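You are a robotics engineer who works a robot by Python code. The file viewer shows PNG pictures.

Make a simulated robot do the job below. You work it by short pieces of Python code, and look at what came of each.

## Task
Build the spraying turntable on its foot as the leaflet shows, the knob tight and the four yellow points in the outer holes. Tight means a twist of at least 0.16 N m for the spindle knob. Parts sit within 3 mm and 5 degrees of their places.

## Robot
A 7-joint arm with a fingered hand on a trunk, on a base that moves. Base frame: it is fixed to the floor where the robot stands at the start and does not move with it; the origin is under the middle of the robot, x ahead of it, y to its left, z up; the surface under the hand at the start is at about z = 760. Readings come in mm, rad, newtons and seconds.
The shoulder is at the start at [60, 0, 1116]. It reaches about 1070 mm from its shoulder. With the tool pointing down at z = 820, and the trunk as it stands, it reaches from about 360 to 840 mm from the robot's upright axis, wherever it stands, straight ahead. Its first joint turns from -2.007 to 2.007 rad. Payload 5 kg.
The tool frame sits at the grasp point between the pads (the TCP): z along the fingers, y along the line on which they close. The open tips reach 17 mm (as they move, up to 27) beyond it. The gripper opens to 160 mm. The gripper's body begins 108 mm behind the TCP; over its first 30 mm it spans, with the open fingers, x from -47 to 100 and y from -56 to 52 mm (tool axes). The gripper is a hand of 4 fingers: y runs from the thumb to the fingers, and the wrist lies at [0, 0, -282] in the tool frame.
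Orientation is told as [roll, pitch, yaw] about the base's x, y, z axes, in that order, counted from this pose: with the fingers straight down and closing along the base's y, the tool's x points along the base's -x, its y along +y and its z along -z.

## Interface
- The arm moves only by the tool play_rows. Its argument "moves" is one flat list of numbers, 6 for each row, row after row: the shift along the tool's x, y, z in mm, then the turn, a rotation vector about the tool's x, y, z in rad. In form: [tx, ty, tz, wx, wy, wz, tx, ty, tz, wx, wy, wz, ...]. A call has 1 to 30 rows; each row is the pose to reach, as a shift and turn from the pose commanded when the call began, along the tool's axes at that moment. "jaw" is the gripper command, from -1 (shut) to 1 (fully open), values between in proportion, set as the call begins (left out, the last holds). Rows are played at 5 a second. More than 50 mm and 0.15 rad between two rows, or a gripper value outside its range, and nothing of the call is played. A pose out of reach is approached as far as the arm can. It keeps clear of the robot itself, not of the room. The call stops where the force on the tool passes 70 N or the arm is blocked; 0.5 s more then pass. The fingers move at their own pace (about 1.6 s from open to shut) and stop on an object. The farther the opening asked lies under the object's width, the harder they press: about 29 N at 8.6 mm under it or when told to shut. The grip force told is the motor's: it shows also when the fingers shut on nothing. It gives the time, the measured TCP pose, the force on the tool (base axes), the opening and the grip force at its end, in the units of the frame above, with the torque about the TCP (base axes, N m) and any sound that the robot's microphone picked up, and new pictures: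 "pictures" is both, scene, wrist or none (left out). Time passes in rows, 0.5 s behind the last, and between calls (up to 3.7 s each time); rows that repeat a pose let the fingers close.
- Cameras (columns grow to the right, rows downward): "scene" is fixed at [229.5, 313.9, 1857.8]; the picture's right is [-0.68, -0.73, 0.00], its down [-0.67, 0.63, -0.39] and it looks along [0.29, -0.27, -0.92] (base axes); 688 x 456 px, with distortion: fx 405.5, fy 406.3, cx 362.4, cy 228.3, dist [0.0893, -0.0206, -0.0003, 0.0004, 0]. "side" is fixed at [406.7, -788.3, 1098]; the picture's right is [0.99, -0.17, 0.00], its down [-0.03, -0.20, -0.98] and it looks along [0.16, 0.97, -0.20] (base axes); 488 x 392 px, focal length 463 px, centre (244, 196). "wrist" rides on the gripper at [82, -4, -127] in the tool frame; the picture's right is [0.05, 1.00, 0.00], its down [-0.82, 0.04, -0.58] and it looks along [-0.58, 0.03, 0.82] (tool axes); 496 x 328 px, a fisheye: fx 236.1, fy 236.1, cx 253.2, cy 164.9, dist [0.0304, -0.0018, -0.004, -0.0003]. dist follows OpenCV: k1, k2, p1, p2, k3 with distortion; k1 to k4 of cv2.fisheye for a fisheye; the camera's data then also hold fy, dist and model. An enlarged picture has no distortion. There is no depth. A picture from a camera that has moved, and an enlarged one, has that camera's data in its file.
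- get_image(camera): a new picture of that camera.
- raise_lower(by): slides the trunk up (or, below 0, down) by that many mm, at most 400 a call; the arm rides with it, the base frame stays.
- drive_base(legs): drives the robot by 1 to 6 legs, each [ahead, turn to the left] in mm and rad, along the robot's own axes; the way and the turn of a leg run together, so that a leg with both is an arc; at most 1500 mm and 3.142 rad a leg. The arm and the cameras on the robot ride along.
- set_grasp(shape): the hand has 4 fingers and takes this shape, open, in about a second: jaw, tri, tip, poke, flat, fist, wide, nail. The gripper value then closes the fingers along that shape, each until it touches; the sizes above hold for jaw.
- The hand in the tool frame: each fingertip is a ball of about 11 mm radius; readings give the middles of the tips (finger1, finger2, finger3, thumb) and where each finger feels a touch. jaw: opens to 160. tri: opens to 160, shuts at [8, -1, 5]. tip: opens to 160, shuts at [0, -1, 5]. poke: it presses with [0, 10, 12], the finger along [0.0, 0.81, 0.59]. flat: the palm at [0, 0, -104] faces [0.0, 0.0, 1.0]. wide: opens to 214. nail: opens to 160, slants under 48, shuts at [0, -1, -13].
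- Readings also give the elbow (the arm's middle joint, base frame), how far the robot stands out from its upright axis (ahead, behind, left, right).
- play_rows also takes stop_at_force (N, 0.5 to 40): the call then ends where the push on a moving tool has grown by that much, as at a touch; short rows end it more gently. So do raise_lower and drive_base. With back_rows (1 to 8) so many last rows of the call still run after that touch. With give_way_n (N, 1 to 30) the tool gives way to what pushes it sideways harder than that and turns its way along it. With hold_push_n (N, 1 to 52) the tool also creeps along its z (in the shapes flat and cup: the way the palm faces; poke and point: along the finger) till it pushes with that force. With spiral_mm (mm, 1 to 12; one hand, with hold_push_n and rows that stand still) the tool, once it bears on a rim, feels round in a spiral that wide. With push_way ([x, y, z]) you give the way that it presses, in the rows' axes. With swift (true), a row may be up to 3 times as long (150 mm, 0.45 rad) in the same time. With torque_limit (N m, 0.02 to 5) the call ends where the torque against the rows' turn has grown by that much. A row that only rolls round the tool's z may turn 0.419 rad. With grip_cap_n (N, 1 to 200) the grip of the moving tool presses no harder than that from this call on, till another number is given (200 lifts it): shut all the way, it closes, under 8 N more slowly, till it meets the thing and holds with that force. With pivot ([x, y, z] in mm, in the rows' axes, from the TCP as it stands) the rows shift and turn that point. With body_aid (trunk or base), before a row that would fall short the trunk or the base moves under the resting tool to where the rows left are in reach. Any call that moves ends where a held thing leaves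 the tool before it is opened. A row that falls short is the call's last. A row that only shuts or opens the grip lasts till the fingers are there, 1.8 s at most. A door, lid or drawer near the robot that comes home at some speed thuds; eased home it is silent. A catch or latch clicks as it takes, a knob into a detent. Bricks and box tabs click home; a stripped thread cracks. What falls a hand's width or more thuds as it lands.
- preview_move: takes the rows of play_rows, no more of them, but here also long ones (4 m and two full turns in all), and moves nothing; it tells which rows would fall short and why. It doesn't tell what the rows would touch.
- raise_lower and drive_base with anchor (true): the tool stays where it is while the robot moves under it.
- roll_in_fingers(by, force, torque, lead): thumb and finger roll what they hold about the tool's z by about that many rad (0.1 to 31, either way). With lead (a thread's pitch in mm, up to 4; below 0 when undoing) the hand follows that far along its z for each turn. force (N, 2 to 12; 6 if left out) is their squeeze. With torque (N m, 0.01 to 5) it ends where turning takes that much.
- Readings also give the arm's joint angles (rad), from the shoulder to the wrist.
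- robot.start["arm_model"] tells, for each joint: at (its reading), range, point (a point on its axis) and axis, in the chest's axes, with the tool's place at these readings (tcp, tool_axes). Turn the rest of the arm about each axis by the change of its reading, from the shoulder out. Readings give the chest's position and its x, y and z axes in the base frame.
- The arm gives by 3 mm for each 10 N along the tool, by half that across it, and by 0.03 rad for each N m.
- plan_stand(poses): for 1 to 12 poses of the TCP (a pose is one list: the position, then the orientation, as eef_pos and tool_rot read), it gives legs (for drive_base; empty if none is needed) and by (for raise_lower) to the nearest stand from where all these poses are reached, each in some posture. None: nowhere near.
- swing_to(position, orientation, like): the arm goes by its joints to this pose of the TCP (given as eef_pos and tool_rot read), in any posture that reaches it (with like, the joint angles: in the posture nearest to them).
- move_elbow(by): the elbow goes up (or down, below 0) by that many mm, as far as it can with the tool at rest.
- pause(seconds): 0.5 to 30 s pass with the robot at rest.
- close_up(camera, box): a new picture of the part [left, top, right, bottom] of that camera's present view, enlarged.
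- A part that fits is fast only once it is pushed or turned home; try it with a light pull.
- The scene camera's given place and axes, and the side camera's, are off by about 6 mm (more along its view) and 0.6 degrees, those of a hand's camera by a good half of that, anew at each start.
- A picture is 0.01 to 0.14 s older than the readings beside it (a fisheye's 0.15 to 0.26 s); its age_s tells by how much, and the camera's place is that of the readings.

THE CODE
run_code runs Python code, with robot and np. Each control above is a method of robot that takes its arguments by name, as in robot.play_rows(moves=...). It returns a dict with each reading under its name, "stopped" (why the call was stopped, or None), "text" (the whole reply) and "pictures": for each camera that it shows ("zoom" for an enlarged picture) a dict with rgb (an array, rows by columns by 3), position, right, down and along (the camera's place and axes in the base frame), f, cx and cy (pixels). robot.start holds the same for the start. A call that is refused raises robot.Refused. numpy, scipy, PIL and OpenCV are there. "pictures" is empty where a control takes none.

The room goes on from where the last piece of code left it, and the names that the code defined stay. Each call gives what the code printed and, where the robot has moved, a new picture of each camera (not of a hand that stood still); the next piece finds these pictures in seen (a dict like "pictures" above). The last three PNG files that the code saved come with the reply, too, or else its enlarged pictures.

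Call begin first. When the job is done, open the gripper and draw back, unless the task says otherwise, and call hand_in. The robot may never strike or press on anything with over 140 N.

Request:
begin()

```text
The code runs in /workdir/runs/start0.
time_s: 0.0
eef_pos: [512.0, -186.2, 1059.6]
tool_rot: [-0.001, -0.001, 0.001]
contact_force: [-0.6, 0.3, -0.5]
torque: [-0.02, 0.0, 0.02]
grip_width: 160.1
finger_force: 0.1
shape: jaw
fingertips: [[29.5, 90.1, 7.6], [0.6, 90.0, 7.1], [-30.5, 90.3, 7.0], [-0.5, -92.3, 4.8]]
joint angles: [0.367, 0.215, -0.028, 1.829, -0.354, 1.293, -2.328]
elbow: [173.2, -44.2, 1485.2]
trunk travel left (down, up): [-725.0, 265.0]
robot x, y, heading: [4.5, -2.4, -0.0]
stands out: [579.0, 302.0, 345.0, 345.0]
chest position: [0.2, -0.6, 1116.1]
chest axes: [[1.0, 0.0, 0.0], [0.0, 1.0, 0.0], [0.0, 0.0, 1.0]]
at 0 s; pictures: scene, wrist, side
```

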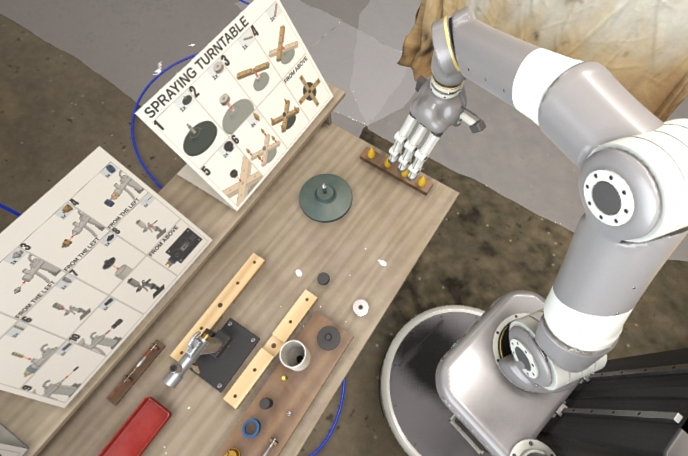

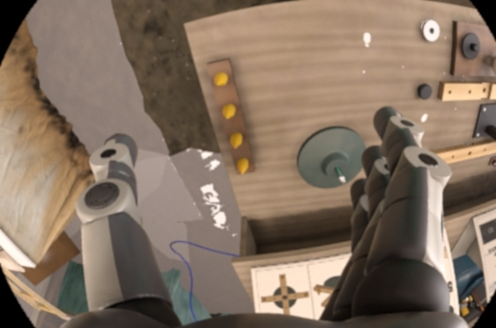

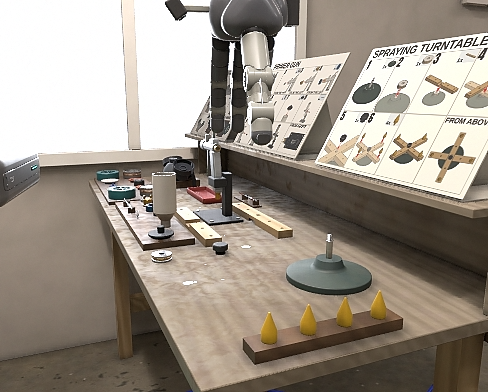

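```python
from PIL import Image
import cv2
def save(p,name):
    Image.fromarray(p['rgb'].astype(np.uint8)).save(name)
r=robot.close_up(camera='scene',box=[130,0,350,215]); print(r['text']); save(r['pictures']['zoom'],'a.png'); print(r['pictures']['zoom']['rgb'].shape)
r=robot.close_up(camera='side',box=[310,30,488,205]); save(r['pictures']['zoom'],'b.png')
print(robot.start.keys()); print(robot.start['arm_model'])
```

```text
2.16 times; it has an f, cx and cy of its own
(452, 688, 3)
dict_keys(['stopped', 'text', 'time_s', 'eef_pos', 'tool_rot', 'contact_force', 'torque', 'grip_width', 'finger_force', 'shape', 'fingertips', 'joint angles', 'elbow', 'trunk travel left (down, up)', 'robot x, y, heading', 'stands out', 'chest position', 'chest axes', 'pictures', 'arm_model'])
{'at': [0.36634, 0.21502, -0.02793, 1.82945, -0.35413, 1.29259, -2.32827], 'range': [[-1.95477, 1.95477], [-0.31416, 2.70526], [-2.56563, 2.56563], [0.03491, 2.56563], [-2.86234, 2.86234], [-2.86234, 2.86234], [-3.00197, 3.00197]], 'point': [[60.0, 0.0, -99.9], [60.0, 0.0, 0.1], [83.1, -8.9, 113.5], [172.6, -44.4, 369.6], [292.6, -94.4, 347.4], [512.1, -186.3, 225.5], [512.1, -186.3, 155.5]], 'axis': [[0.0, 0.0, -1.0], [0.3581, 0.9337, 0.0], [0.1991, -0.0764, 0.977], [0.3835, 0.9235, -0.006], [0.8209, -0.3438, -0.456], [0.595, 0.6291, -0.5002], [0.0001, -0.0001, -1.0]], 'slides': [False, False, False, False, False, False, False], 'tcp': [512.1, -186.4, -56.2], 'tool_axes': [[-1.0, 0.0, -0.0001], [0.0, 1.0, -0.0001], [0.0001, -0.0001, -1.0]]}
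at 0 s; pictures: a.png, b.png
```

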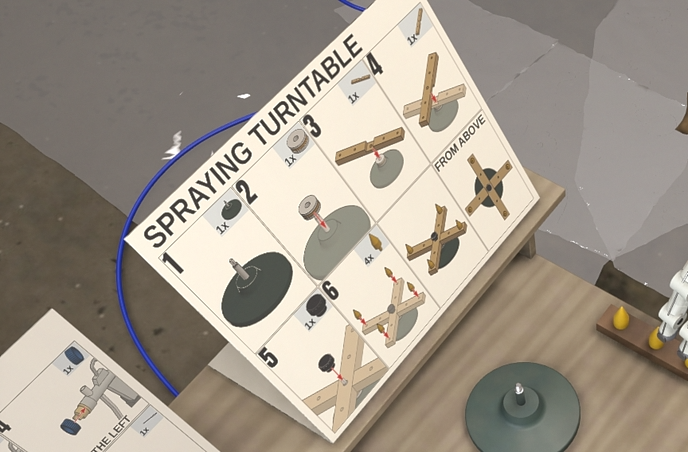

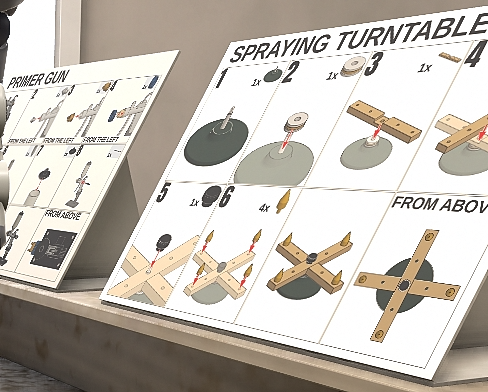

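```python
r=robot.close_up(camera='side',box=[350,55,430,125]); save(r['pictures']['zoom'],'a.png')
r=robot.close_up(camera='side',box=[408,50,488,120]); save(r['pictures']['zoom'],'b.png')
r=robot.close_up(camera='side',box=[315,105,405,180]); save(r['pictures']['zoom'],'c.png')
```

```text
at 0 s; pictures: a.png, b.png, c.png
```

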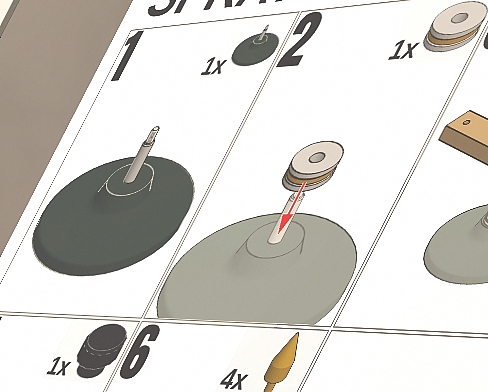

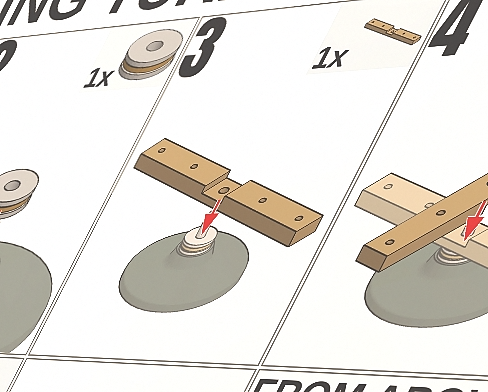

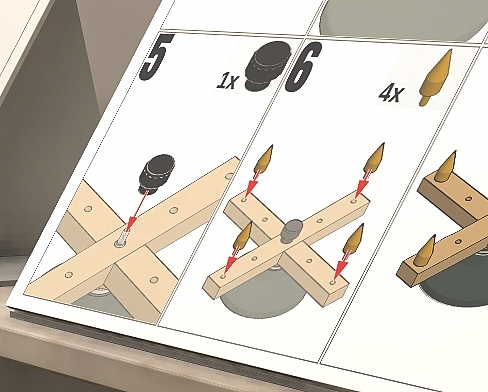

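```python
r=robot.close_up(camera='scene',box=[215,0,330,90]); save(r['pictures']['zoom'],'a.png')
r=robot.close_up(camera='scene',box=[160,60,275,160]); save(r['pictures']['zoom'],'b.png')
r=robot.close_up(camera='scene',box=[210,70,335,210]); save(r['pictures']['zoom'],'c.png')
```

```text
at 0 s; pictures: a.png, b.png, c.png
```

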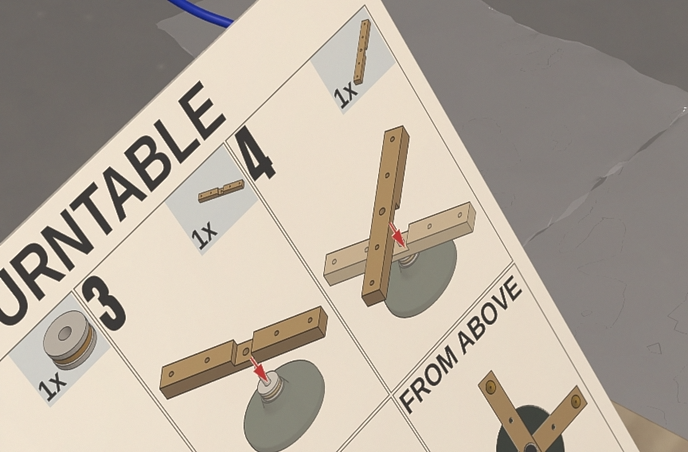

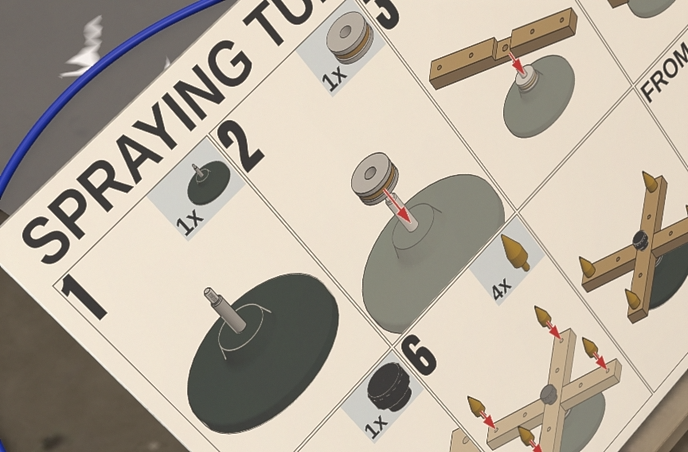

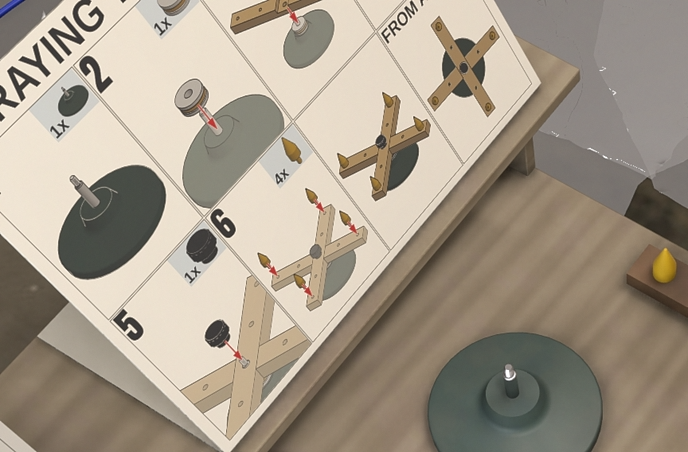

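```python
r=robot.close_up(camera='scene',box=[160,240,400,420]); save(r['pictures']['zoom'],'a.png')
r=robot.close_up(camera='side',box=[130,160,310,300]); save(r['pictures']['zoom'],'b.png')
r=robot.close_up(camera='side',box=[235,220,415,370]); save(r['pictures']['zoom'],'c.png')
```

```text
at 0 s; pictures: a.png, b.png, c.png
```

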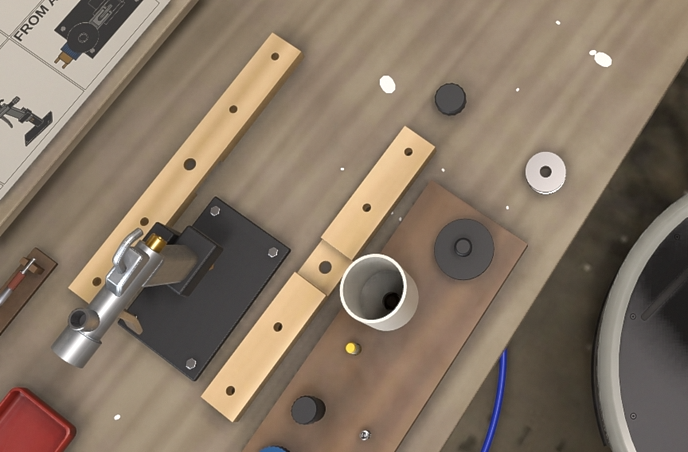

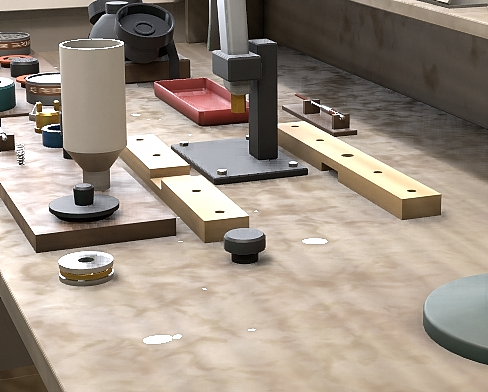

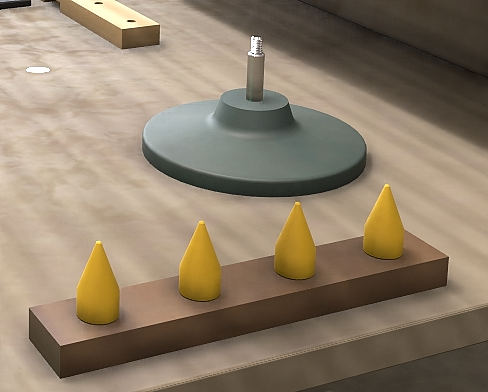

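```python
from scipy.spatial.transform import Rotation as Rot
np.set_printoptions(precision=2,suppress=True,linewidth=160)
for k,v in robot.start['pictures'].items():
    print(k,{a:b for a,b in v.items() if a!='rgb'})
def camK(p):
    return np.array([[p['f'],0,p['cx']],[0,p.get('fy',p['f']),p['cy']],[0,0,1.]])
def camR(p):
    return np.array([p['right'],p['down'],p['along']],float)
def ray(p,uv):
    K=camK(p); pt=np.array([[uv]],float)
    d=p.get('dist')
    if d is None: n=cv2.undistortPoints(pt,K,None)[0,0]
    elif 'fish' in str(p.get('model','')): n=cv2.fisheye.undistortPoints(pt,K,np.array(d,float))[0,0]
    else: n=cv2.undistortPoints(pt,K,np.array(d,float))[0,0]
    v=camR(p).T@np.array([n[0],n[1],1]); return np.array(p['position'],float),v/np.linalg.norm(v)
def onz(p,uv,z):
    o,v=ray(p,uv); return o+v*(z-o[2])/v[2]
def proj(p,X):
    X=np.atleast_2d(np.array(X,float)); c=(X-np.array(p['position']))@camR(p).T
    K=camK(p); d=p.get('dist')
    if d is None: uv=(c[:,:2]/c[:,2:])*[K[0,0],K[1,1]]+[K[0,2],K[1,2]]
    elif 'fish' in str(p.get('model','')): uv=cv2.fisheye.projectPoints(c.reshape(-1,1,3),np.zeros(3),np.zeros(3),K,np.array(d,float))[0].reshape(-1,2)
    else: uv=cv2.projectPoints(c.reshape(-1,1,3),np.zeros(3),np.zeros(3),K,np.array(d,float))[0].reshape(-1,2)
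    return uv
def tri(obs):
    A=np.zeros((3,3));b=np.zeros(3);rs=[]
    for p,uv in obs:
        o,v=ray(p,uv);M=np.eye(3)-np.outer(v,v);A+=M;b+=M@o;rs.append((o,M))
    X=np.linalg.solve(A,b); return X,[round(float(np.linalg.norm(M@(X-o))),2) for o,M in rs]
S=robot.start['pictures']
print('spindle top',tri([(S['scene'],(324,185)),(S['side'],(329.5,234)),(S['wrist'],(342,180))]))
print('bearing',tri([(S['scene'],(360.5,307.5)),(S['side'],(161.5,253)),(S['wrist'],(430,30))]))
print('knob',tri([(S['scene'],(323,279)),(S['side'],(220.5,244)),(S['wrist'],(424,91))]))
```

```text
scene {'position': array([ 229.5,  313.9, 1857.8]), 'right': array([-0.68, -0.73,  0.  ]), 'down': array([-0.67,  0.63, -0.39]), 'along': array([ 0.29, -0.27, -0.92]), 'f': 405.5, 'cx': 362.4, 'cy': 228.3, 'fy': 406.3, 'dist': array([ 0.09, -0.02, -0.  ,  0.  ,  0.  ]), 'model': 'radial', 'age_s': 0.015}
wrist {'position': array([ 431.8, -190.9, 1188.1]), 'right': array([-0.05,  1.  , -0.  ]), 'down': array([0.81, 0.04, 0.58]), 'along': array([ 0.58,  0.03, -0.82]), 'f': 236.1, 'cx': 253.2, 'cy': 164.9, 'fy': 236.1, 'dist': array([ 0.03, -0.  , -0.  , -0.  ]), 'model': 'fisheye', 'age_s': 0.179}
side {'position': array([ 406.7, -788.3, 1098. ]), 'right': array([ 0.99, -0.17,  0.  ]), 'down': array([-0.03, -0.2 , -0.98]), 'along': array([ 0.16,  0.97, -0.2 ]), 'f': 463.2, 'cx': 244.0, 'cy': 196.0, 'age_s': 0.047}
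spindle top (array([708.06,   5.66, 846.56]), [8.7, 6.46, 9.72])
bearing (array([394.21, 154.52, 776.57]), [9.74, 6.31, 9.56])
knob (array([520.97, 177.74, 780.93]), [8.98, 6.88, 10.97])
at 0 s; pictures: none, as the robot has not moved
```

```python
np.set_printoptions(precision=4,suppress=True,linewidth=160)
for k,v in robot.start['pictures'].items():
    print(k,{a:b for a,b in v.items() if a!='rgb'})
np.set_printoptions(precision=2,suppress=True,linewidth=160)
sc,sd=S['scene'],S['side']
print('gun top',tri([(sc,(172,380)),(sd,(211,136))]))
print('cup top',tri([(sc,(292,353)),(sd,(164,174))]))
print('leaflet bottom left',tri([(sc,(236,210)),(sd,(315,164))]))
print('leaflet top left',tri([(sc,(135,113)),(sd,(372,51))]))
for n,uv in dict(edge1=(459,193),edge2=(310,456),corner=(345,131),lbar1=(311,295),lbar2=(230,401),ubar1=(259,257),ubar2=(176,357),p1=(371,156),p4=(422,183)).items():
    print(n,onz(sc,uv,770))
print(robot.start['text'])
```

```text
scene {'position': array([ 229.5,  313.9, 1857.8]), 'right': array([-0.6816, -0.7318,  0.    ]), 'down': array([-0.6732,  0.627 , -0.392 ]), 'along': array([ 0.2869, -0.2672, -0.92  ]), 'f': 405.5, 'cx': 362.4, 'cy': 228.3, 'fy': 406.3, 'dist': array([ 0.0893, -0.0206, -0.0003,  0.0004,  0.    ]), 'model': 'radial', 'age_s': 0.015}
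wrist {'position': array([ 431.8, -190.9, 1188.1]), 'right': array([-0.0518,  0.9987, -0.002 ]), 'down': array([0.8147, 0.0434, 0.5782]), 'along': array([ 0.5775,  0.0283, -0.8159]), 'f': 236.1, 'cx': 253.2, 'cy': 164.9, 'fy': 236.1, 'dist': array([ 0.0304, -0.0018, -0.004 , -0.0003]), 'model': 'fisheye', 'age_s': 0.179}
side {'position': array([ 406.7, -788.3, 1098. ]), 'right': array([ 0.986 , -0.1665,  0.    ]), 'down': array([-0.0341, -0.202 , -0.9788]), 'along': array([ 0.1629,  0.9651, -0.2049]), 'f': 463.2, 'cx': 244.0, 'cy': 196.0, 'age_s': 0.047}
gun top (array([527.87, 554.96, 990.71]), [9.19, 9.19])
cup top (array([404.94, 358.09, 917.99]), [4.93, 4.93])
leaflet bottom left (array([754.12, 245.83, 951.37]), [4.73, 4.73])
leaflet top left (array([ 895.9 ,  282.45, 1211.33]), [3.75, 3.75])
edge1 [ 454.91 -293.31  770.  ]
edge2 [234.25 474.79 770.  ]
corner [ 856.38 -193.14  770.  ]
lbar1 [520.06 234.11 770.  ]
lbar2 [455.22 542.17 770.  ]
ubar1 [702.97 270.72 770.  ]
ubar2 [631.32 580.62 770.  ]
p1 [ 730.81 -189.94  770.  ]
p4 [ 554.51 -237.28  770.  ]
time_s: 0.0
eef_pos: [512.0, -186.2, 1059.6]
tool_rot: [-0.001, -0.001, 0.001]
contact_force: [-0.6, 0.3, -0.5]
torque: [-0.02, 0.0, 0.02]
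grip_width: 160.1
finger_force: 0.1
shape: jaw
fingertips: [[29.5, 90.1, 7.6], [0.6, 90.0, 7.1], [-30.5, 90.3, 7.0], [-0.5, -92.3, 4.8]]
joint angles: [0.367, 0.215, -0.028, 1.829, -0.354, 1.293, -2.328]
elbow: [173.2, -44.2, 1485.2]
trunk travel left (down, up): [-725.0, 265.0]
robot x, y, heading: [4.5, -2.4, -0.0]
stands out: [579.0, 302.0, 345.0, 345.0]
chest position: [0.2, -0.6, 1116.1]
chest axes: [[1.0, 0.0, 0.0], [0.0, 1.0, 0.0], [0.0, 0.0, 1.0]]
at 0 s; pictures: none, as the robot has not moved
```

```python
import pickle,time
R0=np.diag([-1.,1,-1])
def Rof(rpy): return Rot.from_euler('xyz',rpy).as_matrix()@R0
def rpyof(R): return Rot.from_matrix(R@R0.T).as_euler('xyz')
st={'r':robot.start}
def upd(r):
    if 'eef_pos' in r: st['r']=r
    return r
def pose():
    r=st['r']; return np.array(r['eef_pos'],float),Rof(r['tool_rot'])
def brief(r=None):
    r=r or st['r']
    print('t',r['time_s'],'pos',np.array(r['eef_pos']),'rot',[round(float(x),3) for x in r['tool_rot']],'F',np.array(r['contact_force']),'T',np.array(r['torque']),'w',r['grip_width'],'gf',r['finger_force'],'stop',r['stopped'])
def rows_to(wps,step=35,astep=0.12,start=None):
    p0,Ra=start or pose(); rows=[]; pc,Rc=p0,Ra
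    for p,R in wps:
        p=np.array(p,float); R=Rc if R is None else R
        rv=Rot.from_matrix(Rc.T@R).as_rotvec()
        n=max(1,int(np.ceil(max(np.linalg.norm(p-pc)/step,np.linalg.norm(rv)/astep)-1e-9)))
        for i in range(1,n+1):
            pi=pc+(p-pc)*i/n; Ri=Rc@Rot.from_rotvec(rv*i/n).as_matrix()
            rows.append(np.r_[Ra.T@(pi-p0),Rot.from_matrix(Ra.T@Ri).as_rotvec()])
        pc,Rc=p,R
    return rows
def flat(rows): return [float(x) for r in rows for x in r]
def go(p,R=None,step=35,astep=0.12,hold=1,quiet=False,**kw):
    while True:
        rows=rows_to([(p,R)],step,astep)
        if len(rows)+hold<=30:
            r=upd(robot.play_rows(moves=flat(rows+[rows[-1]]*hold),**kw)); break
        r=upd(robot.play_rows(moves=flat(rows[:28]),**kw))
        if r['stopped']: break
    if not quiet or r['stopped']: brief(r)
    return r
def prev(wps):
    r=robot.preview_move(moves=flat(rows_to(wps,step=1e4,astep=2.5))); print(r['text'])
shots=[]
def snap(cam='wrist',box=None,name=None):
    r=robot.get_image(camera=cam) if box is None else robot.close_up(camera=cam,box=[int(round(b)) for b in box])
    p=dict(r['pictures'][cam if box is None else 'zoom']); p['cam']=cam; p['tool']=pose(); p['box']=box
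    shots.append(p)
    if name: save(p,name)
    return p
prev([([560,-100,1020],Rof([0,0,0.21])),([560,100,1050],Rof([0,0,0.21]))])
r=go([580,-60,1020],Rof([0,0,0.21]),hold=2)
print(r['text'])
A1=snap()
```

```text
every row is in reach
fingertips at the last pose, as now bent (base frame): [[512.0, 182.0, 1043.0], [542.0, 188.0, 1043.0], [571.0, 194.0, 1043.0], [580.0, 10.0, 1046.0]]
t 1.9 pos [ 580.5  -61.  1020.9] rot [0.003, 0.001, 0.212] F [0.3 1.  0. ] T [-0.01 -0.03  0.  ] w 160.1 gf 0.1 stop None
time_s: 1.9
eef_pos: [580.5, -61.0, 1020.9]
tool_rot: [0.003, 0.001, 0.212]
contact_force: [0.3, 1.0, 0.0]
mean force: [0.36, 0.14, -0.09]
torque: [-0.01, -0.03, 0.0]
grip_width: 160.1
finger_force: 0.1
shape: jaw
fingertips: [[29.5, 90.0, 6.0], [-0.5, 90.0, 6.2], [-30.0, 89.4, 5.9], [-0.5, -92.3, 4.8]]
joint angles: [0.194, 0.339, 0.093, 1.765, -0.37, 1.225, -2.213]
elbow: [225.0, -28.0, 1468.2]
joints allow a turn about the tool's z of: [6.283, -0.873]
trunk travel left (down, up): [-725.0, 265.0]
robot x, y, heading: [4.5, -2.4, -0.0]
stands out: [642.0, 302.0, 345.0, 345.0]
chest position: [0.2, -0.7, 1116.1]
chest axes: [[1.0, 0.0, 0.0], [0.0, 1.0, 0.0001], [0.0, -0.0001, 1.0]]
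at 2 s; pictures: scene, wrist, side
```

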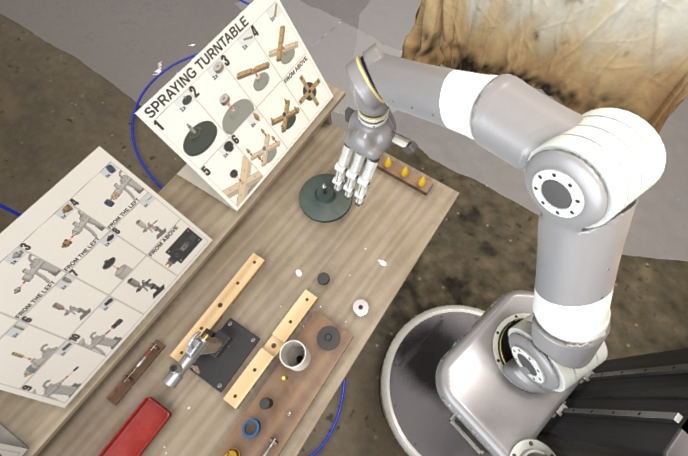

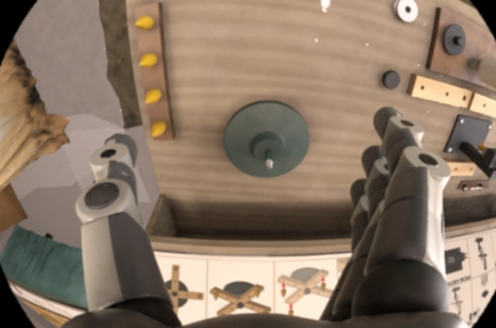

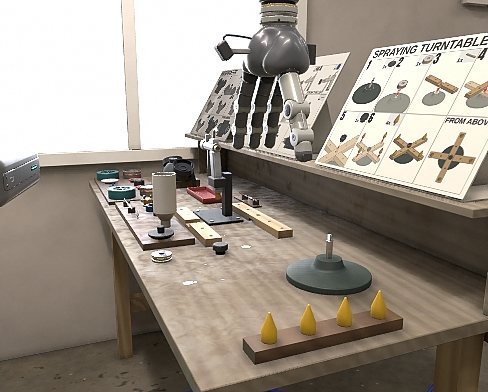

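```python
t0=time.time()
p=snap('wrist',[215,95,320,185],'a.png'); print({a:b for a,b in p.items() if a!='rgb'},p['rgb'].shape)
p=snap('wrist',[290,0,496,130],'b.png')
p=snap('side',[280,225,380,300],'c.png')
print(time.time()-t0)
```

```text
{'position': array([ 503.2,  -83.4, 1148.3]), 'right': array([-0.26,  0.96,  0.  ]), 'down': array([0.79, 0.21, 0.58]), 'along': array([ 0.56,  0.15, -0.82]), 'f': 1064.6, 'cx': 178.4, 'cy': 367.4, 'age_s': 0.175, 'cam': 'wrist', 'tool': (array([ 580.5,  -61. , 1020.9]), array([[-0.98, -0.21, -0.  ],
       [-0.21,  0.98,  0.  ],
       [ 0.  ,  0.  , -1.  ]])), 'box': [215, 95, 320, 185]} (496, 496, 3)
3.5307281017303467
at 2 s; pictures: a.png, b.png, c.png
```

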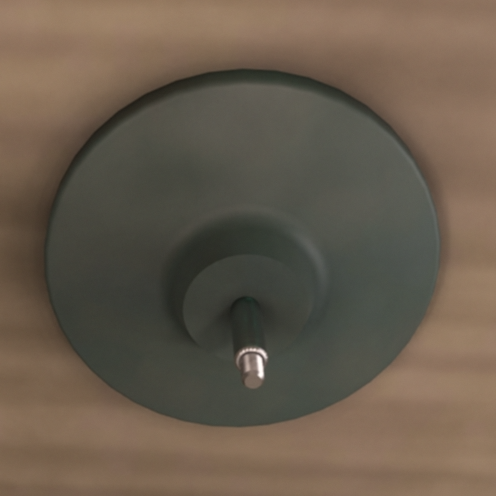

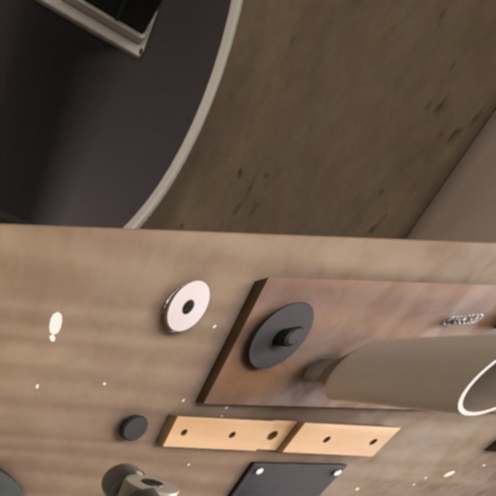

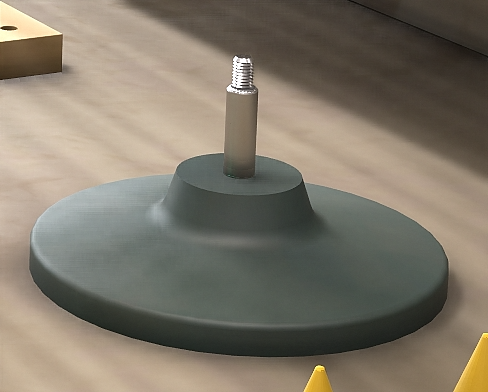

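```python
def ortho(p,c,half,z,res=0.5,grid=None):
    # top-down view: up = +x, left = +y
    hx,hy=(half,half) if np.isscalar(half) else half
    xs=c[0]+hx-np.arange(int(2*hx/res))*res; ys=c[1]+hy-np.arange(int(2*hy/res))*res
    Y,X=np.meshgrid(ys,xs); P=np.c_[X.ravel(),Y.ravel(),np.full(X.size,z)]
    uv=proj(p,P).astype(np.float32).reshape(X.shape+(2,))
    im=cv2.remap(p['rgb'].astype(np.uint8),uv[...,0],uv[...,1],cv2.INTER_CUBIC)
    if grid:
        for x in np.arange(np.ceil(xs[-1]/grid)*grid,xs[0],grid):
            i=int(round((xs[0]-x)/res)); cv2.line(im,(0,i),(12,i),(255,0,0),1); cv2.putText(im,str(int(x)),(14,i+4),0,0.35,(255,255,0),1)
            for y in np.arange(np.ceil(ys[-1]/grid)*grid,ys[0],grid):
                j=int(round((ys[0]-y)/res)); cv2.drawMarker(im,(j,i),(0,255,255),cv2.MARKER_CROSS,5,1)
        for y in np.arange(np.ceil(ys[-1]/grid)*grid,ys[0],grid):
            j=int(round((ys[0]-y)/res)); cv2.line(im,(j,0),(j,12),(255,0,0),1); cv2.putText(im,str(int(y)),(j-10,24),0,0.35,(255,255,0),1)
    return im,xs,ys
def sv(im,name): Image.fromarray(np.ascontiguousarray(im).astype(np.uint8)).save(name)
p=snap('scene',[160,130,460,420])
im,xs,ys=ortho(p,(560,170),(260,440),760,0.8,50); sv(im,'a.png')
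```

```text
at 2 s; pictures: a.png
```

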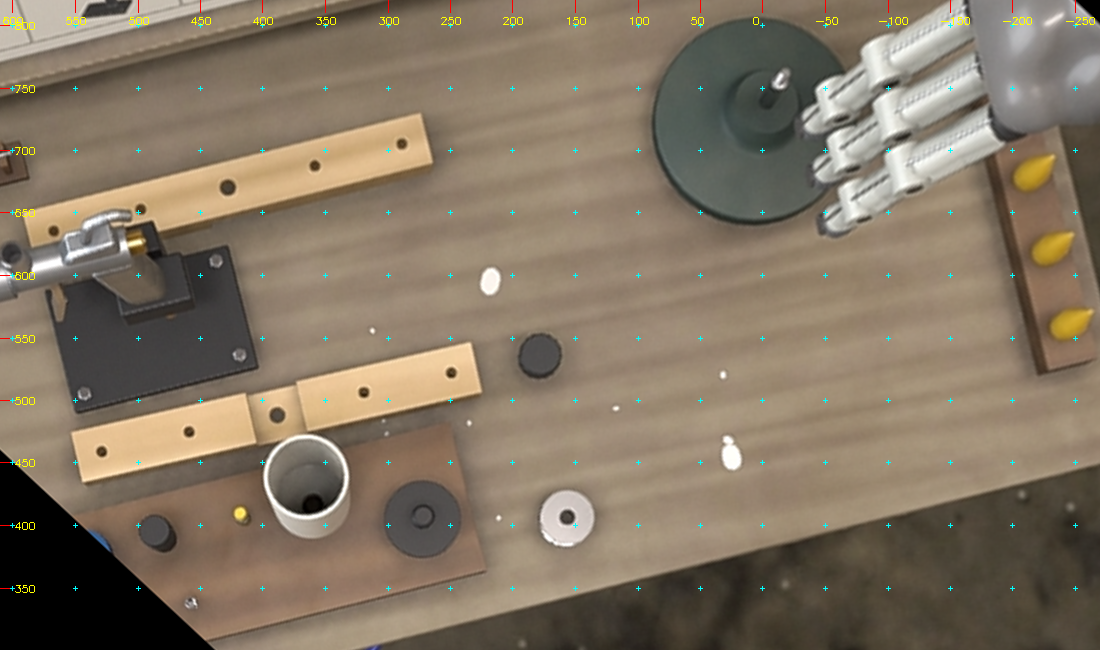

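```python
from scipy import ndimage as ndi
def rez(xy,z):  # scene ortho point at 760 -> same ray at height z
    o=np.array(sc['position']); v=np.array([xy[0],xy[1],760.])-o; return o+v*(z-o[2])/v[2]
FE={'wA':(rez((596,217),760),9,1),'w1':(rez((556,312),760),2.5,1),'w2':(rez((482,234),760),2.5,1),'w3':(rez((406,211),760),2.5,1),'w4':(rez((493,117),760),2.5,1),'w5':(rez((520,31),760),2.5,1),
'L1':(rez((522,249),782),4,-1),'L2':(rez((506,319),782),4,-1),'L4':(rez((475,459),782),4,-1),'L5':(rez((459,529),782),4,-1),'L3':(rez((488,388),771),6,-1),
'U1':(rez((705,288),782),4,-1),'U2':(rez((688,358),782),4,-1),'U3':(rez((670,428),782),6,-1),'B':(rez((406,156),775),6,-1)}
def zoomat(cam,X,rad,base=None,name=None,minpx=None):
    base=base or snap(cam)
    X=np.array(X,float)
    if (X-base['position'])@base['along']<0.25*np.linalg.norm(X-base['position']): return None
    uv=proj(base,X)[0]; H,W=base['rgb'].shape[:2]
    if not(4<uv[0]<W-4 and 4<uv[1]<H-4): return None
    h=max(minpx or 20,rad/np.linalg.norm(X-base['position'])*base['f'])
    box=[max(0,uv[0]-h),max(0,uv[1]-h),min(W,uv[0]+h),min(H,uv[1]+h)]
    return snap(cam,box,name)
def blob(p,X,r,pol,search=14,res=0.2):
    im,xs,ys=ortho(p,X,search+r+4,X[2],res)
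    g=ndi.gaussian_filter(im.astype(float).mean(2),1.0)*pol
    s=r/res/1.5
    d=ndi.gaussian_filter(g,s*0.7)-ndi.gaussian_filter(g,s*1.6)
    Yg,Xg=np.meshgrid(ys,xs); dd=np.hypot(Xg-X[0],Yg-X[1]); d[dd>search]=-1e9
    i,j=np.unravel_index(d.argmax(),d.shape); rr=np.hypot(Xg-xs[i],Yg-ys[j])
    bg=np.median(g[(rr>r*1.5+0.5)&(rr<r*1.5+3)]); fg=np.percentile(g[rr<r*0.7],70)
    m=g>(bg+(0.5 if pol>0 else 0.35)*(fg-bg)); m&=rr<r*1.6+1
    lab,n=ndi.label(m); 
    if n==0: return None,im,0
    k=np.argmax(ndi.sum(m,lab,range(1,n+1)))+1; m=ndi.binary_fill_holes(lab==k)
    c=np.array([Xg[m].mean(),Yg[m].mean(),X[2]])
    e=m^ndi.binary_erosion(m); im=im.copy(); im[e]=(255,0,0)
    return c,im,(np.sqrt(m.sum()/np.pi)*res,fg-bg)
OBS=[]
def survey(cam,names=None,search=14):
    base=snap(cam); tiles=[]
    for n,(X,r,pol) in FE.items():
        if names and n not in names: continue
        p=zoomat(cam,X,30,base)
        if p is None: continue
        c,im,q=blob(p,X,r,pol,search)
        if c is None: continue
        OBS.append(dict(n=n,p=p,uv=proj(p,c)[0],c=c,q=q,ok=True))
        t=cv2.resize(im,(130,130),interpolation=cv2.INTER_AREA); cv2.putText(t,f'{len(OBS)-1} {n}',(2,12),0,0.45,(0,255,255),1); tiles.append(t)
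    return tiles
def mont(tiles,name,n=8):
    tiles=list(tiles)
    while len(tiles)%n: tiles.append(np.zeros_like(tiles[0]))
    sv(np.vstack([np.hstack(tiles[i:i+n]) for i in range(0,len(tiles),n)]),name)
t=survey('scene')
go([480,130,960],Rof([0,0,0.21]),hold=3)
t+=survey('wrist',search=22)
mont(t,'a.png')
for i,o in enumerate(OBS): print(i,o['n'],o['c'],np.array(o['q']))
```

```text
t 4.0 pos [481.8 132.1 958.8] rot [-0.003, 0.002, 0.209] F [ 0.3 -0.8 -0.2] T [0.   0.   0.03] w 160.1 gf 0.1 stop None
0 wA [594.12 218.19 760.  ] [  8.98 108.16]
1 w1 [554.76 312.76 760.  ] [  1.48 118.55]
2 w2 [481.03 235.22 760.  ] [  1.57 112.62]
3 w3 [405.07 211.81 760.  ] [  1.51 112.78]
4 w4 [492.45 117.82 760.  ] [  1.62 116.44]
5 w5 [519.38  32.   760.  ] [  2.17 110.21]
6 L1 [515.3  250.82 782.  ] [  4.42 133.24]
7 L2 [499.87 319.27 782.  ] [  4.43 133.  ]
8 L4 [468.86 456.25 782.  ] [  4.42 141.12]
9 L5 [453.28 524.8  782.  ] [  4.44 134.55]
10 L3 [484.58 387.88 771.  ] [ 6.58 99.13]
11 U1 [694.38 289.48 782.  ] [  4.47 102.64]
12 U2 [677.55 357.73 782.  ] [ 4.47 98.14]
13 U3 [660.5 425.9 782. ] [  6.57 104.76]
14 B [403.26 158.84 775.  ] [  6.35 137.19]
15 wA [582.53 210.59 760.  ] [ 9.05 93.79]
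16 w1 [542.94 305.76 760.  ] [  1.51 111.6 ]
17 w2 [468.62 227.7  760.  ] [  1.58 102.51]
18 w3 [392.31 204.25 760.  ] [  1.5  105.26]
19 w4 [479.93 109.6  760.  ] [  1.61 112.77]
20 w5 [506.61  23.25 760.  ] [  2.17 105.5 ]
21 L1 [502.98 242.43 782.  ] [ 4.47 89.05]
22 L2 [487.71 311.07 782.  ] [  4.47 107.94]
23 L4 [457.14 448.23 782.  ] [  4.45 137.12]
24 L5 [442.92 515.55 782.  ] [  3.79 130.72]
25 L3 [470.74 385.98 771.  ] [ 6.45 77.07]
26 U1 [682.89 281.13 782.  ] [ 4.42 99.33]
27 U2 [665.95 349.59 782.  ] [  4.43 103.1 ]
28 U3 [664.35 434.49 782.  ] [ 8.29 41.7 ]
29 B [390.49 150.9  775.  ] [  6.34 218.29]
at 4 s; pictures: scene, wrist, side, a.png
```

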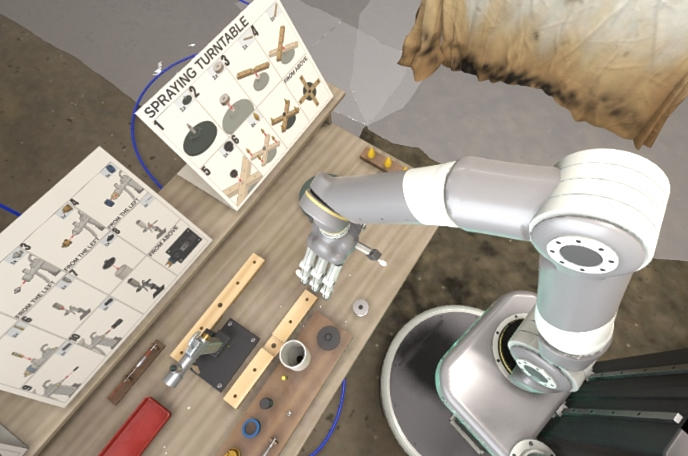

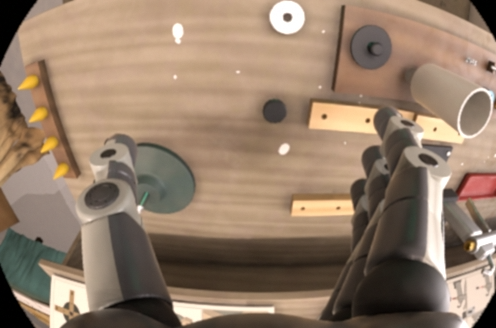

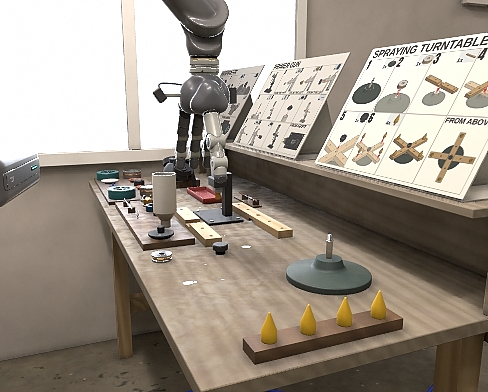

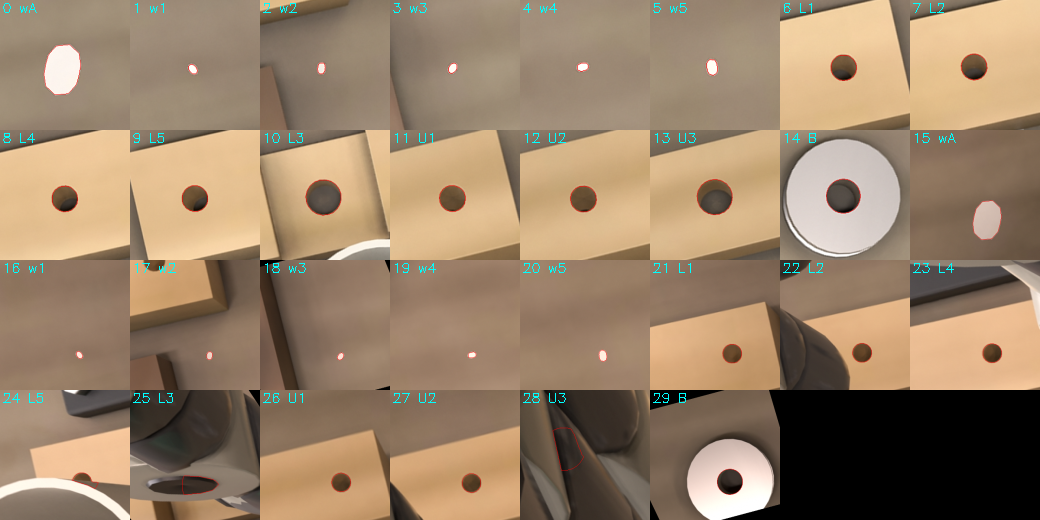

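```python
for i in (24,25,28): OBS[i]['ok']=False
for o in OBS[:15]:
    X,r,pol=FE[o['n']]; FE[o['n']]=(o['c']+[-12,-8,0],r,pol)
go([520,110,950],Rof([0,0,0.85]),hold=3); t=survey('wrist',search=7)
go([520,130,950],Rof([0,0,-0.6]),hold=3); t+=survey('wrist',search=7)
go([520,120,960],Rof([0,0,-1.4]),hold=3); t+=survey('wrist',search=7)
mont(t,'a.png')
```

```text
t 5.9 pos [517.8 109.4 949.1] rot [0.003, -0.003, 0.846] F [0.  0.3 0. ] T [0.   0.   0.02] w 160.1 gf 0.2 stop None
t 9.2 pos [520.4 128.4 952.2] rot [-0.002, -0.001, -0.602] F [ 0.5 -0.1 -0.8] T [0.01 0.01 0.  ] w 160.1 gf 0.1 stop None
t 11.3 pos [519.8 121.  959.1] rot [-0.005, 0.0, -1.393] F [-0.2 -0.5  0. ] T [0.01 0.03 0.  ] w 160.1 gf 0.1 stop None
at 11 s; pictures: scene, wrist, side, a.png
```

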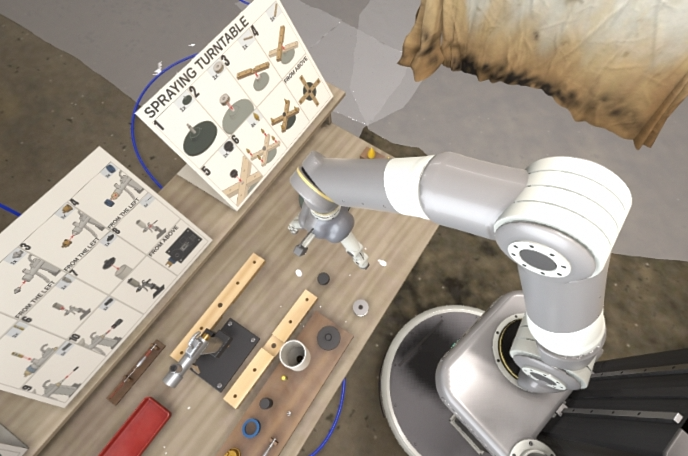

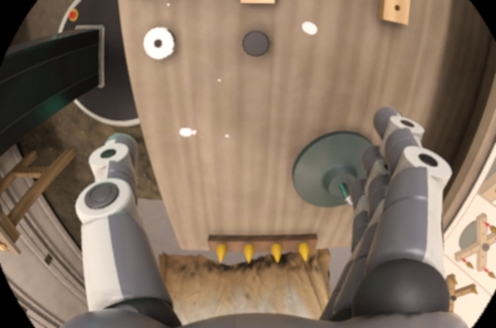

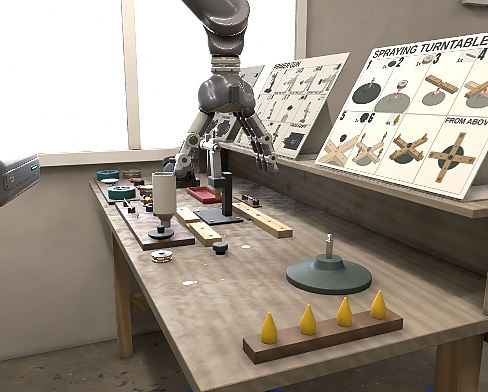

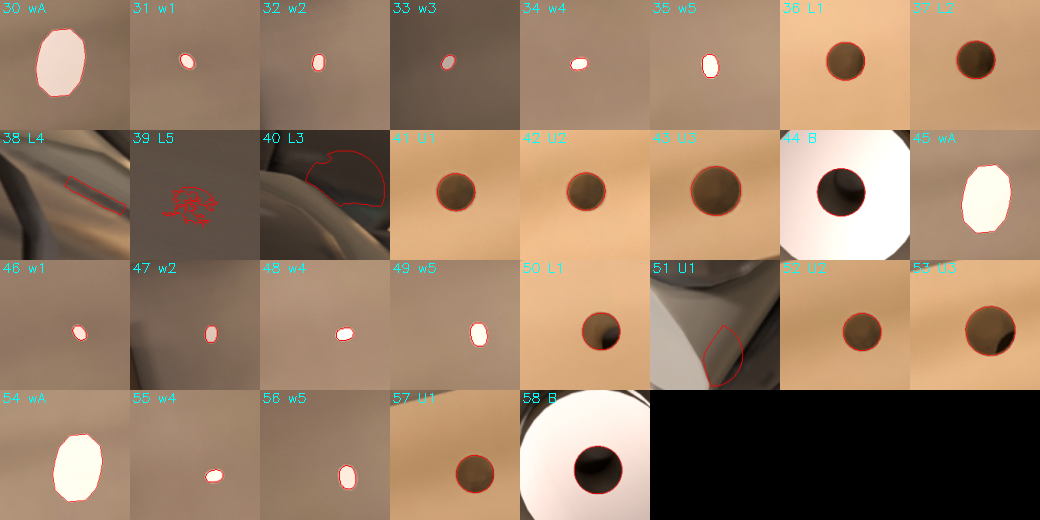

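```python
for i in (38,39,40,51): OBS[i]['ok']=False
go([450,120,950],Rof([0,0.5,0.0]),hold=3); t=survey('wrist',search=7)
go([480,180,900],Rof([0.0,0.0,0.2]),hold=3); t+=survey('wrist',search=7)
go([500,150,950],Rof([0.45,0.2,0.2]),hold=3); t+=survey('wrist',search=7)
mont(t,'a.png')
```

```text
t 14.6 pos [450.3 120.9 949.4] rot [0.004, 0.496, 0.0] F [0.4 0.4 0.3] T [-0.03 -0.02  0.02] w 160.1 gf 0.2 stop None
t 16.3 pos [480.9 179.7 898.4] rot [0.0, -0.002, 0.199] F [-0.2 -0.4  0.3] T [-0.01 -0.04  0.  ] w 160.1 gf 0.0 stop None
t 18.0 pos [500.2 150.4 952.1] rot [0.453, 0.196, 0.204] F [ 0.   0.6 -0.6] T [0.04 0.01 0.  ] w 160.1 gf 0.0 stop None
at 18 s; pictures: scene, wrist, side, a.png
```

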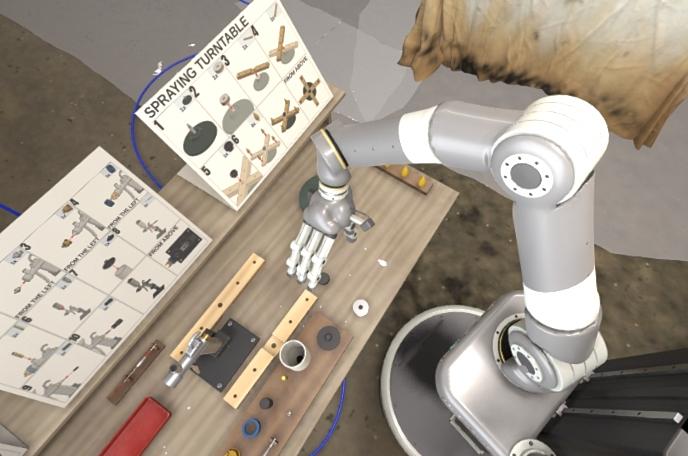

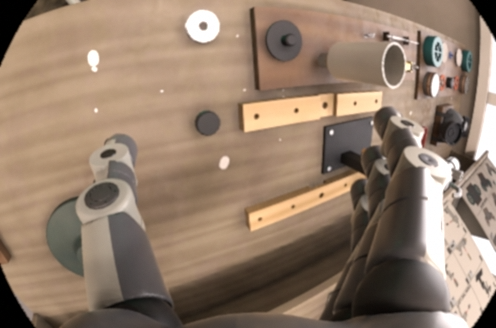

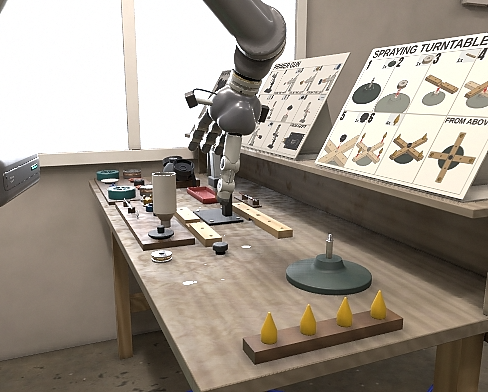

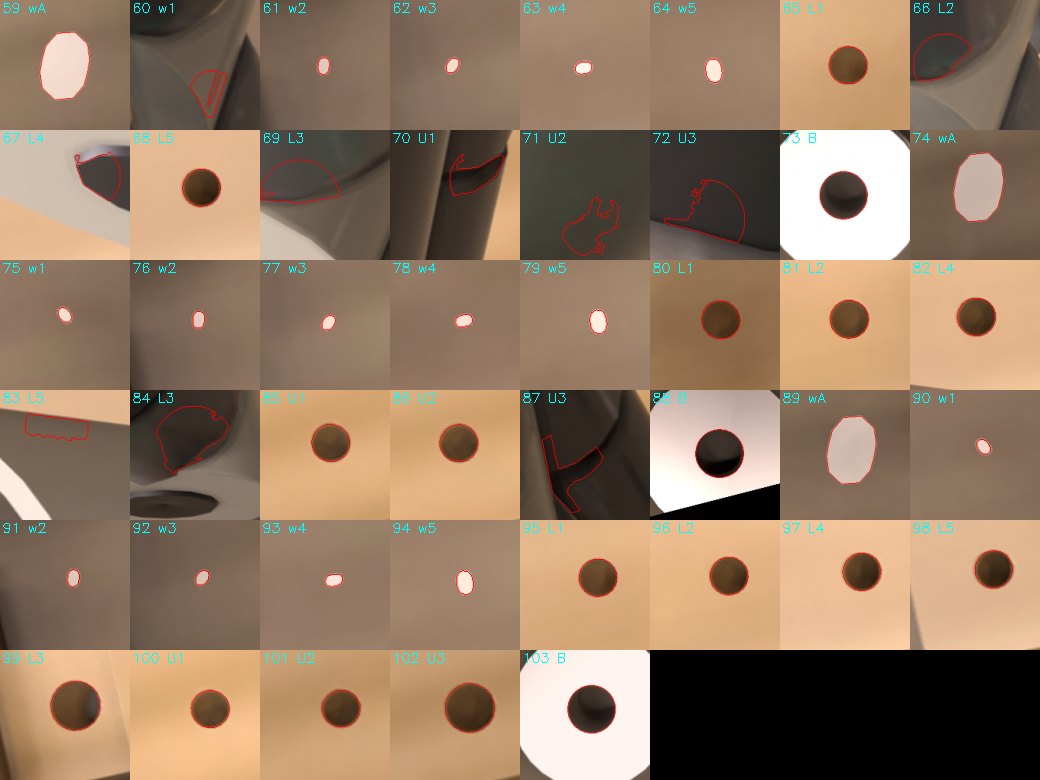

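```python
from scipy.optimize import least_squares
for i in (60,66,67,69,70,71,72,83,84,87): OBS[i]['ok']=False
seenp=set()
for o in OBS:
    p=o['p']
    if p['cam']=='wrist':
        k=tuple(p['position'])
        if k in seenp: continue
        seenp.add(k); tp,tR=p['tool']
        print(tR.T@(p['position']-tp), np.round((camR(p)@tR)[2],4).tolist(), np.round((camR(p)@tR)[0],4).tolist())
def orth(M):
    u,s,v=np.linalg.svd(M); return u@v
def BA(obs,sp=0.7,sa=0.003,verbose=True):
    names=sorted({o['n'] for o in obs}); views=[]
    for o in obs:
        if o['p']['cam']=='wrist':
            k=tuple(o['p']['position'])
            if k not in views: views.append(k)
    nv=len(views)
    x0=np.r_[np.zeros(18+6*nv),np.concatenate([FE[n][0] for n in names])]
    pre=[]
    for o in obs:
        p=o['p']; pre.append((p['cam'],views.index(tuple(p['position'])) if p['cam']=='wrist' else -1,np.array(p['position'],float),orth(camR(p)),(np.array(o['uv'])-[p['cx'],p['cy']])/p['f'],names.index(o['n']),p['tool'][0],o.get('s',1)))
    def res(x):
        out=[]; P=x[18+6*nv:].reshape(-1,3); V=x[18:18+6*nv].reshape(-1,6)
        Rm={c:Rot.from_rotvec(x[i+3:i+6]).as_matrix() for c,i in (('wrist',0),('scene',6),('side',12))}
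        Rv=Rot.from_rotvec(V[:,3:]).as_matrix()
        for cam,vi,pos,Rc,n,fi,tp,s in pre:
            X=P[fi]; i={'wrist':0,'scene':6,'side':12}[cam]
            if vi>=0: X=tp+Rv[vi].T@(X-tp-V[vi,:3])
            c=Rm[cam]@(Rc@(X-pos)-x[i:i+3])
            d=np.array([n[0],n[1],1]); d/=np.linalg.norm(d)
            e=c-d*(c@d); out+=list(e/(s*(0.12 if cam=='wrist' else 0.2)))
        out+=list(x[0:3]/3)+list(x[3:6]/0.006)+list(x[6:9]/8)+list(x[9:12]/0.012)+list(x[12:15]/8)+list(x[15:18]/0.012)
        out+=list((V[:,:3]/sp).ravel())+list((V[:,3:]/sa).ravel())
        return np.array(out)
    s=least_squares(res,x0,x_scale='jac',loss='soft_l1',f_scale=3)
    x=s.x; cov=np.linalg.inv(s.jac.T@s.jac); sd_=np.sqrt(np.diag(cov))
    P=dict(zip(names,x[18+6*nv:].reshape(-1,3)))
    if verbose:
        r=s.fun[:3*len(obs)].reshape(-1,3); e=np.linalg.norm(r,axis=1); print('rms',np.sqrt((e**2).mean()),'worst',[(obs[i]['n'],obs[i]['p']['cam'],round(e[i],1)) for i in np.argsort(-e)[:5]])
        for c,i in (('wrist',0),('scene',6),('side',12)): print(c,x[i:i+3],x[i+3:i+6]*1000,'+-',sd_[i:i+3],sd_[i+3:i+6]*1000)
        V=x[18:18+6*nv].reshape(-1,6); print(np.c_[V[:,:3],V[:,3:]*1000])
        for n in names: print(n,P[n])
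    return x[:18],P
CAL,PT=BA([o for o in OBS if o['ok']])
```

```text
[  81.84   -3.83 -126.53] [-0.5789, 0.0293, 0.8149] [0.0518, 0.9987, 0.0009]
[  80.13   -4.79 -126.86] [-0.5759, 0.0272, 0.8171] [0.0524, 0.9986, 0.0037]
[  81.41   -3.25 -127.58] [-0.5777, 0.0317, 0.8156] [0.0525, 0.9986, -0.0014]
[  80.77   -1.77 -127.29] [-0.5771, 0.0298, 0.8162] [0.0491, 0.9988, -0.0018]
[  81.37   -4.59 -126.65] [-0.5768, 0.0305, 0.8163] [0.0521, 0.9987, -0.0007]
[  81.28   -5.18 -128.06] [-0.5767, 0.0286, 0.8164] [0.0518, 0.9986, 0.0015]
[  79.46   -4.33 -128.  ] [-0.5754, 0.0279, 0.8174] [0.0509, 0.9987, 0.0018]
rms 0.22708581956927446 worst [('wA', 'scene', np.float64(0.6)), ('L5', 'scene', np.float64(0.5)), ('w4', 'scene', np.float64(0.5)), ('L2', 'scene', np.float64(0.5)), ('L1', 'scene', np.float64(0.4))]
wrist [ 1.61 -2.24  0.75] [-3.64  1.42 -3.41] +- [0.69 0.88 1.13] [1.92 2.55 3.11]
scene [6.29 3.78 2.37] [ 1.89 -9.13 -4.21] +- [3.23 3.84 5.58] [3.41 3.02 3.32]
side [ 0.  0. -0.] [-0.  0.  0.] +- [8. 8. 8.] [12. 12. 12.]
[[ 1.07 -0.32 -0.34 -0.9   0.29 -0.54]
 [-0.53 -0.02  0.94  1.41  1.17  0.47]
 [ 0.23  0.44 -0.67  0.32 -0.03 -1.51]
 [-0.24  0.03  0.35  1.05 -0.01 -0.37]
 [ 0.59 -1.08  0.48 -0.77 -1.27  0.71]
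 [-0.17  0.5  -0.68 -1.29  0.94  0.24]
 [-0.84  0.37 -0.02  0.73 -0.73 -0.08]]
B [388.84 151.34 774.93]
L1 [501.19 242.14 780.59]
L2 [486.27 310.49 780.65]
L3 [471.32 378.82 770.6 ]
L4 [456.4  447.14 780.68]
L5 [441.49 515.51 780.63]
U1 [679.47 279.35 780.9 ]
U2 [663.07 347.42 780.8 ]
U3 [646.56 415.38 780.85]
w1 [540.04 303.49 761.03]
w2 [466.44 226.86 760.9 ]
w3 [390.83 204.11 760.77]
w4 [477.09 110.   761.04]
w5 [503.14  24.46 761.11]
wA [578.66 209.23 761.13]
at 18 s; pictures: none, as the robot has not moved
```

```python
r=robot.get_image(camera='wrist'); print(r.keys(), r['text'])
p=r['pictures']['wrist']; print(p['position'])
for k in range(2):
    r=upd(robot.pause(seconds=0.5)); brief(r); tp,tR=pose()
    p=snap(); print(p['position'],tR.T@(p['position']-tp), np.round((camR(p)@tR)[2],4).tolist())
go([600,20,960],Rof([0,0,0.21]),hold=3)
for k in range(2):
    r=upd(robot.pause(seconds=0.5)); brief(r); tp,tR=pose()
    p=snap(); print(p['position'],tR.T@(p['position']-tp), np.round((camR(p)@tR)[2],4).tolist())
```

```text
dict_keys(['stopped', 'text', 'taken', 'pictures']) taken
[ 457.6   80.4 1078.6]
t 18.5 pos [500.1 150.5 952. ] rot [0.451, 0.196, 0.202] F [ 0.3 -0.5  0.5] T [ 0.02  0.   -0.02] w 160.1 gf 0.1 stop None
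[ 457.5   80.6 1078.6] [  79.35   -4.55 -128.11] [-0.5749, 0.0295, 0.8177]
t 19.0 pos [500.1 150.5 952. ] rot [0.451, 0.196, 0.202] F [-0.9  0.2  0.2] T [-0.01  0.01  0.01] w 160.1 gf 0.1 stop None
[ 457.5   80.6 1078.5] [  79.33   -4.59 -128.02] [-0.5749, 0.0294, 0.8178]
t 20.7 pos [598.3  17.  959.3] rot [-0.005, 0.005, 0.207] F [0.7 0.2 0.2] T [-0.04  0.02  0.  ] w 160.1 gf 0.1 stop None
t 21.2 pos [598.1  17.1 959.3] rot [-0.007, 0.006, 0.209] F [-0.5 -0.3  0.3] T [ 0.   -0.02 -0.01] w 160.1 gf 0.1 stop None
[ 520.7   -2.3 1087. ] [  80.51   -3.81 -127.2 ] [-0.578, 0.0287, 0.8156]
t 21.7 pos [598.1  17.1 959.3] rot [-0.007, 0.006, 0.209] F [-0.2  0.3  0.3] T [ 0.01 -0.01 -0.02] w 160.1 gf 0.1 stop None
[ 520.7   -2.3 1087. ] [  80.51   -3.81 -127.2 ] [-0.578, 0.0288, 0.8156]
at 22 s; pictures: scene, wrist, side
```

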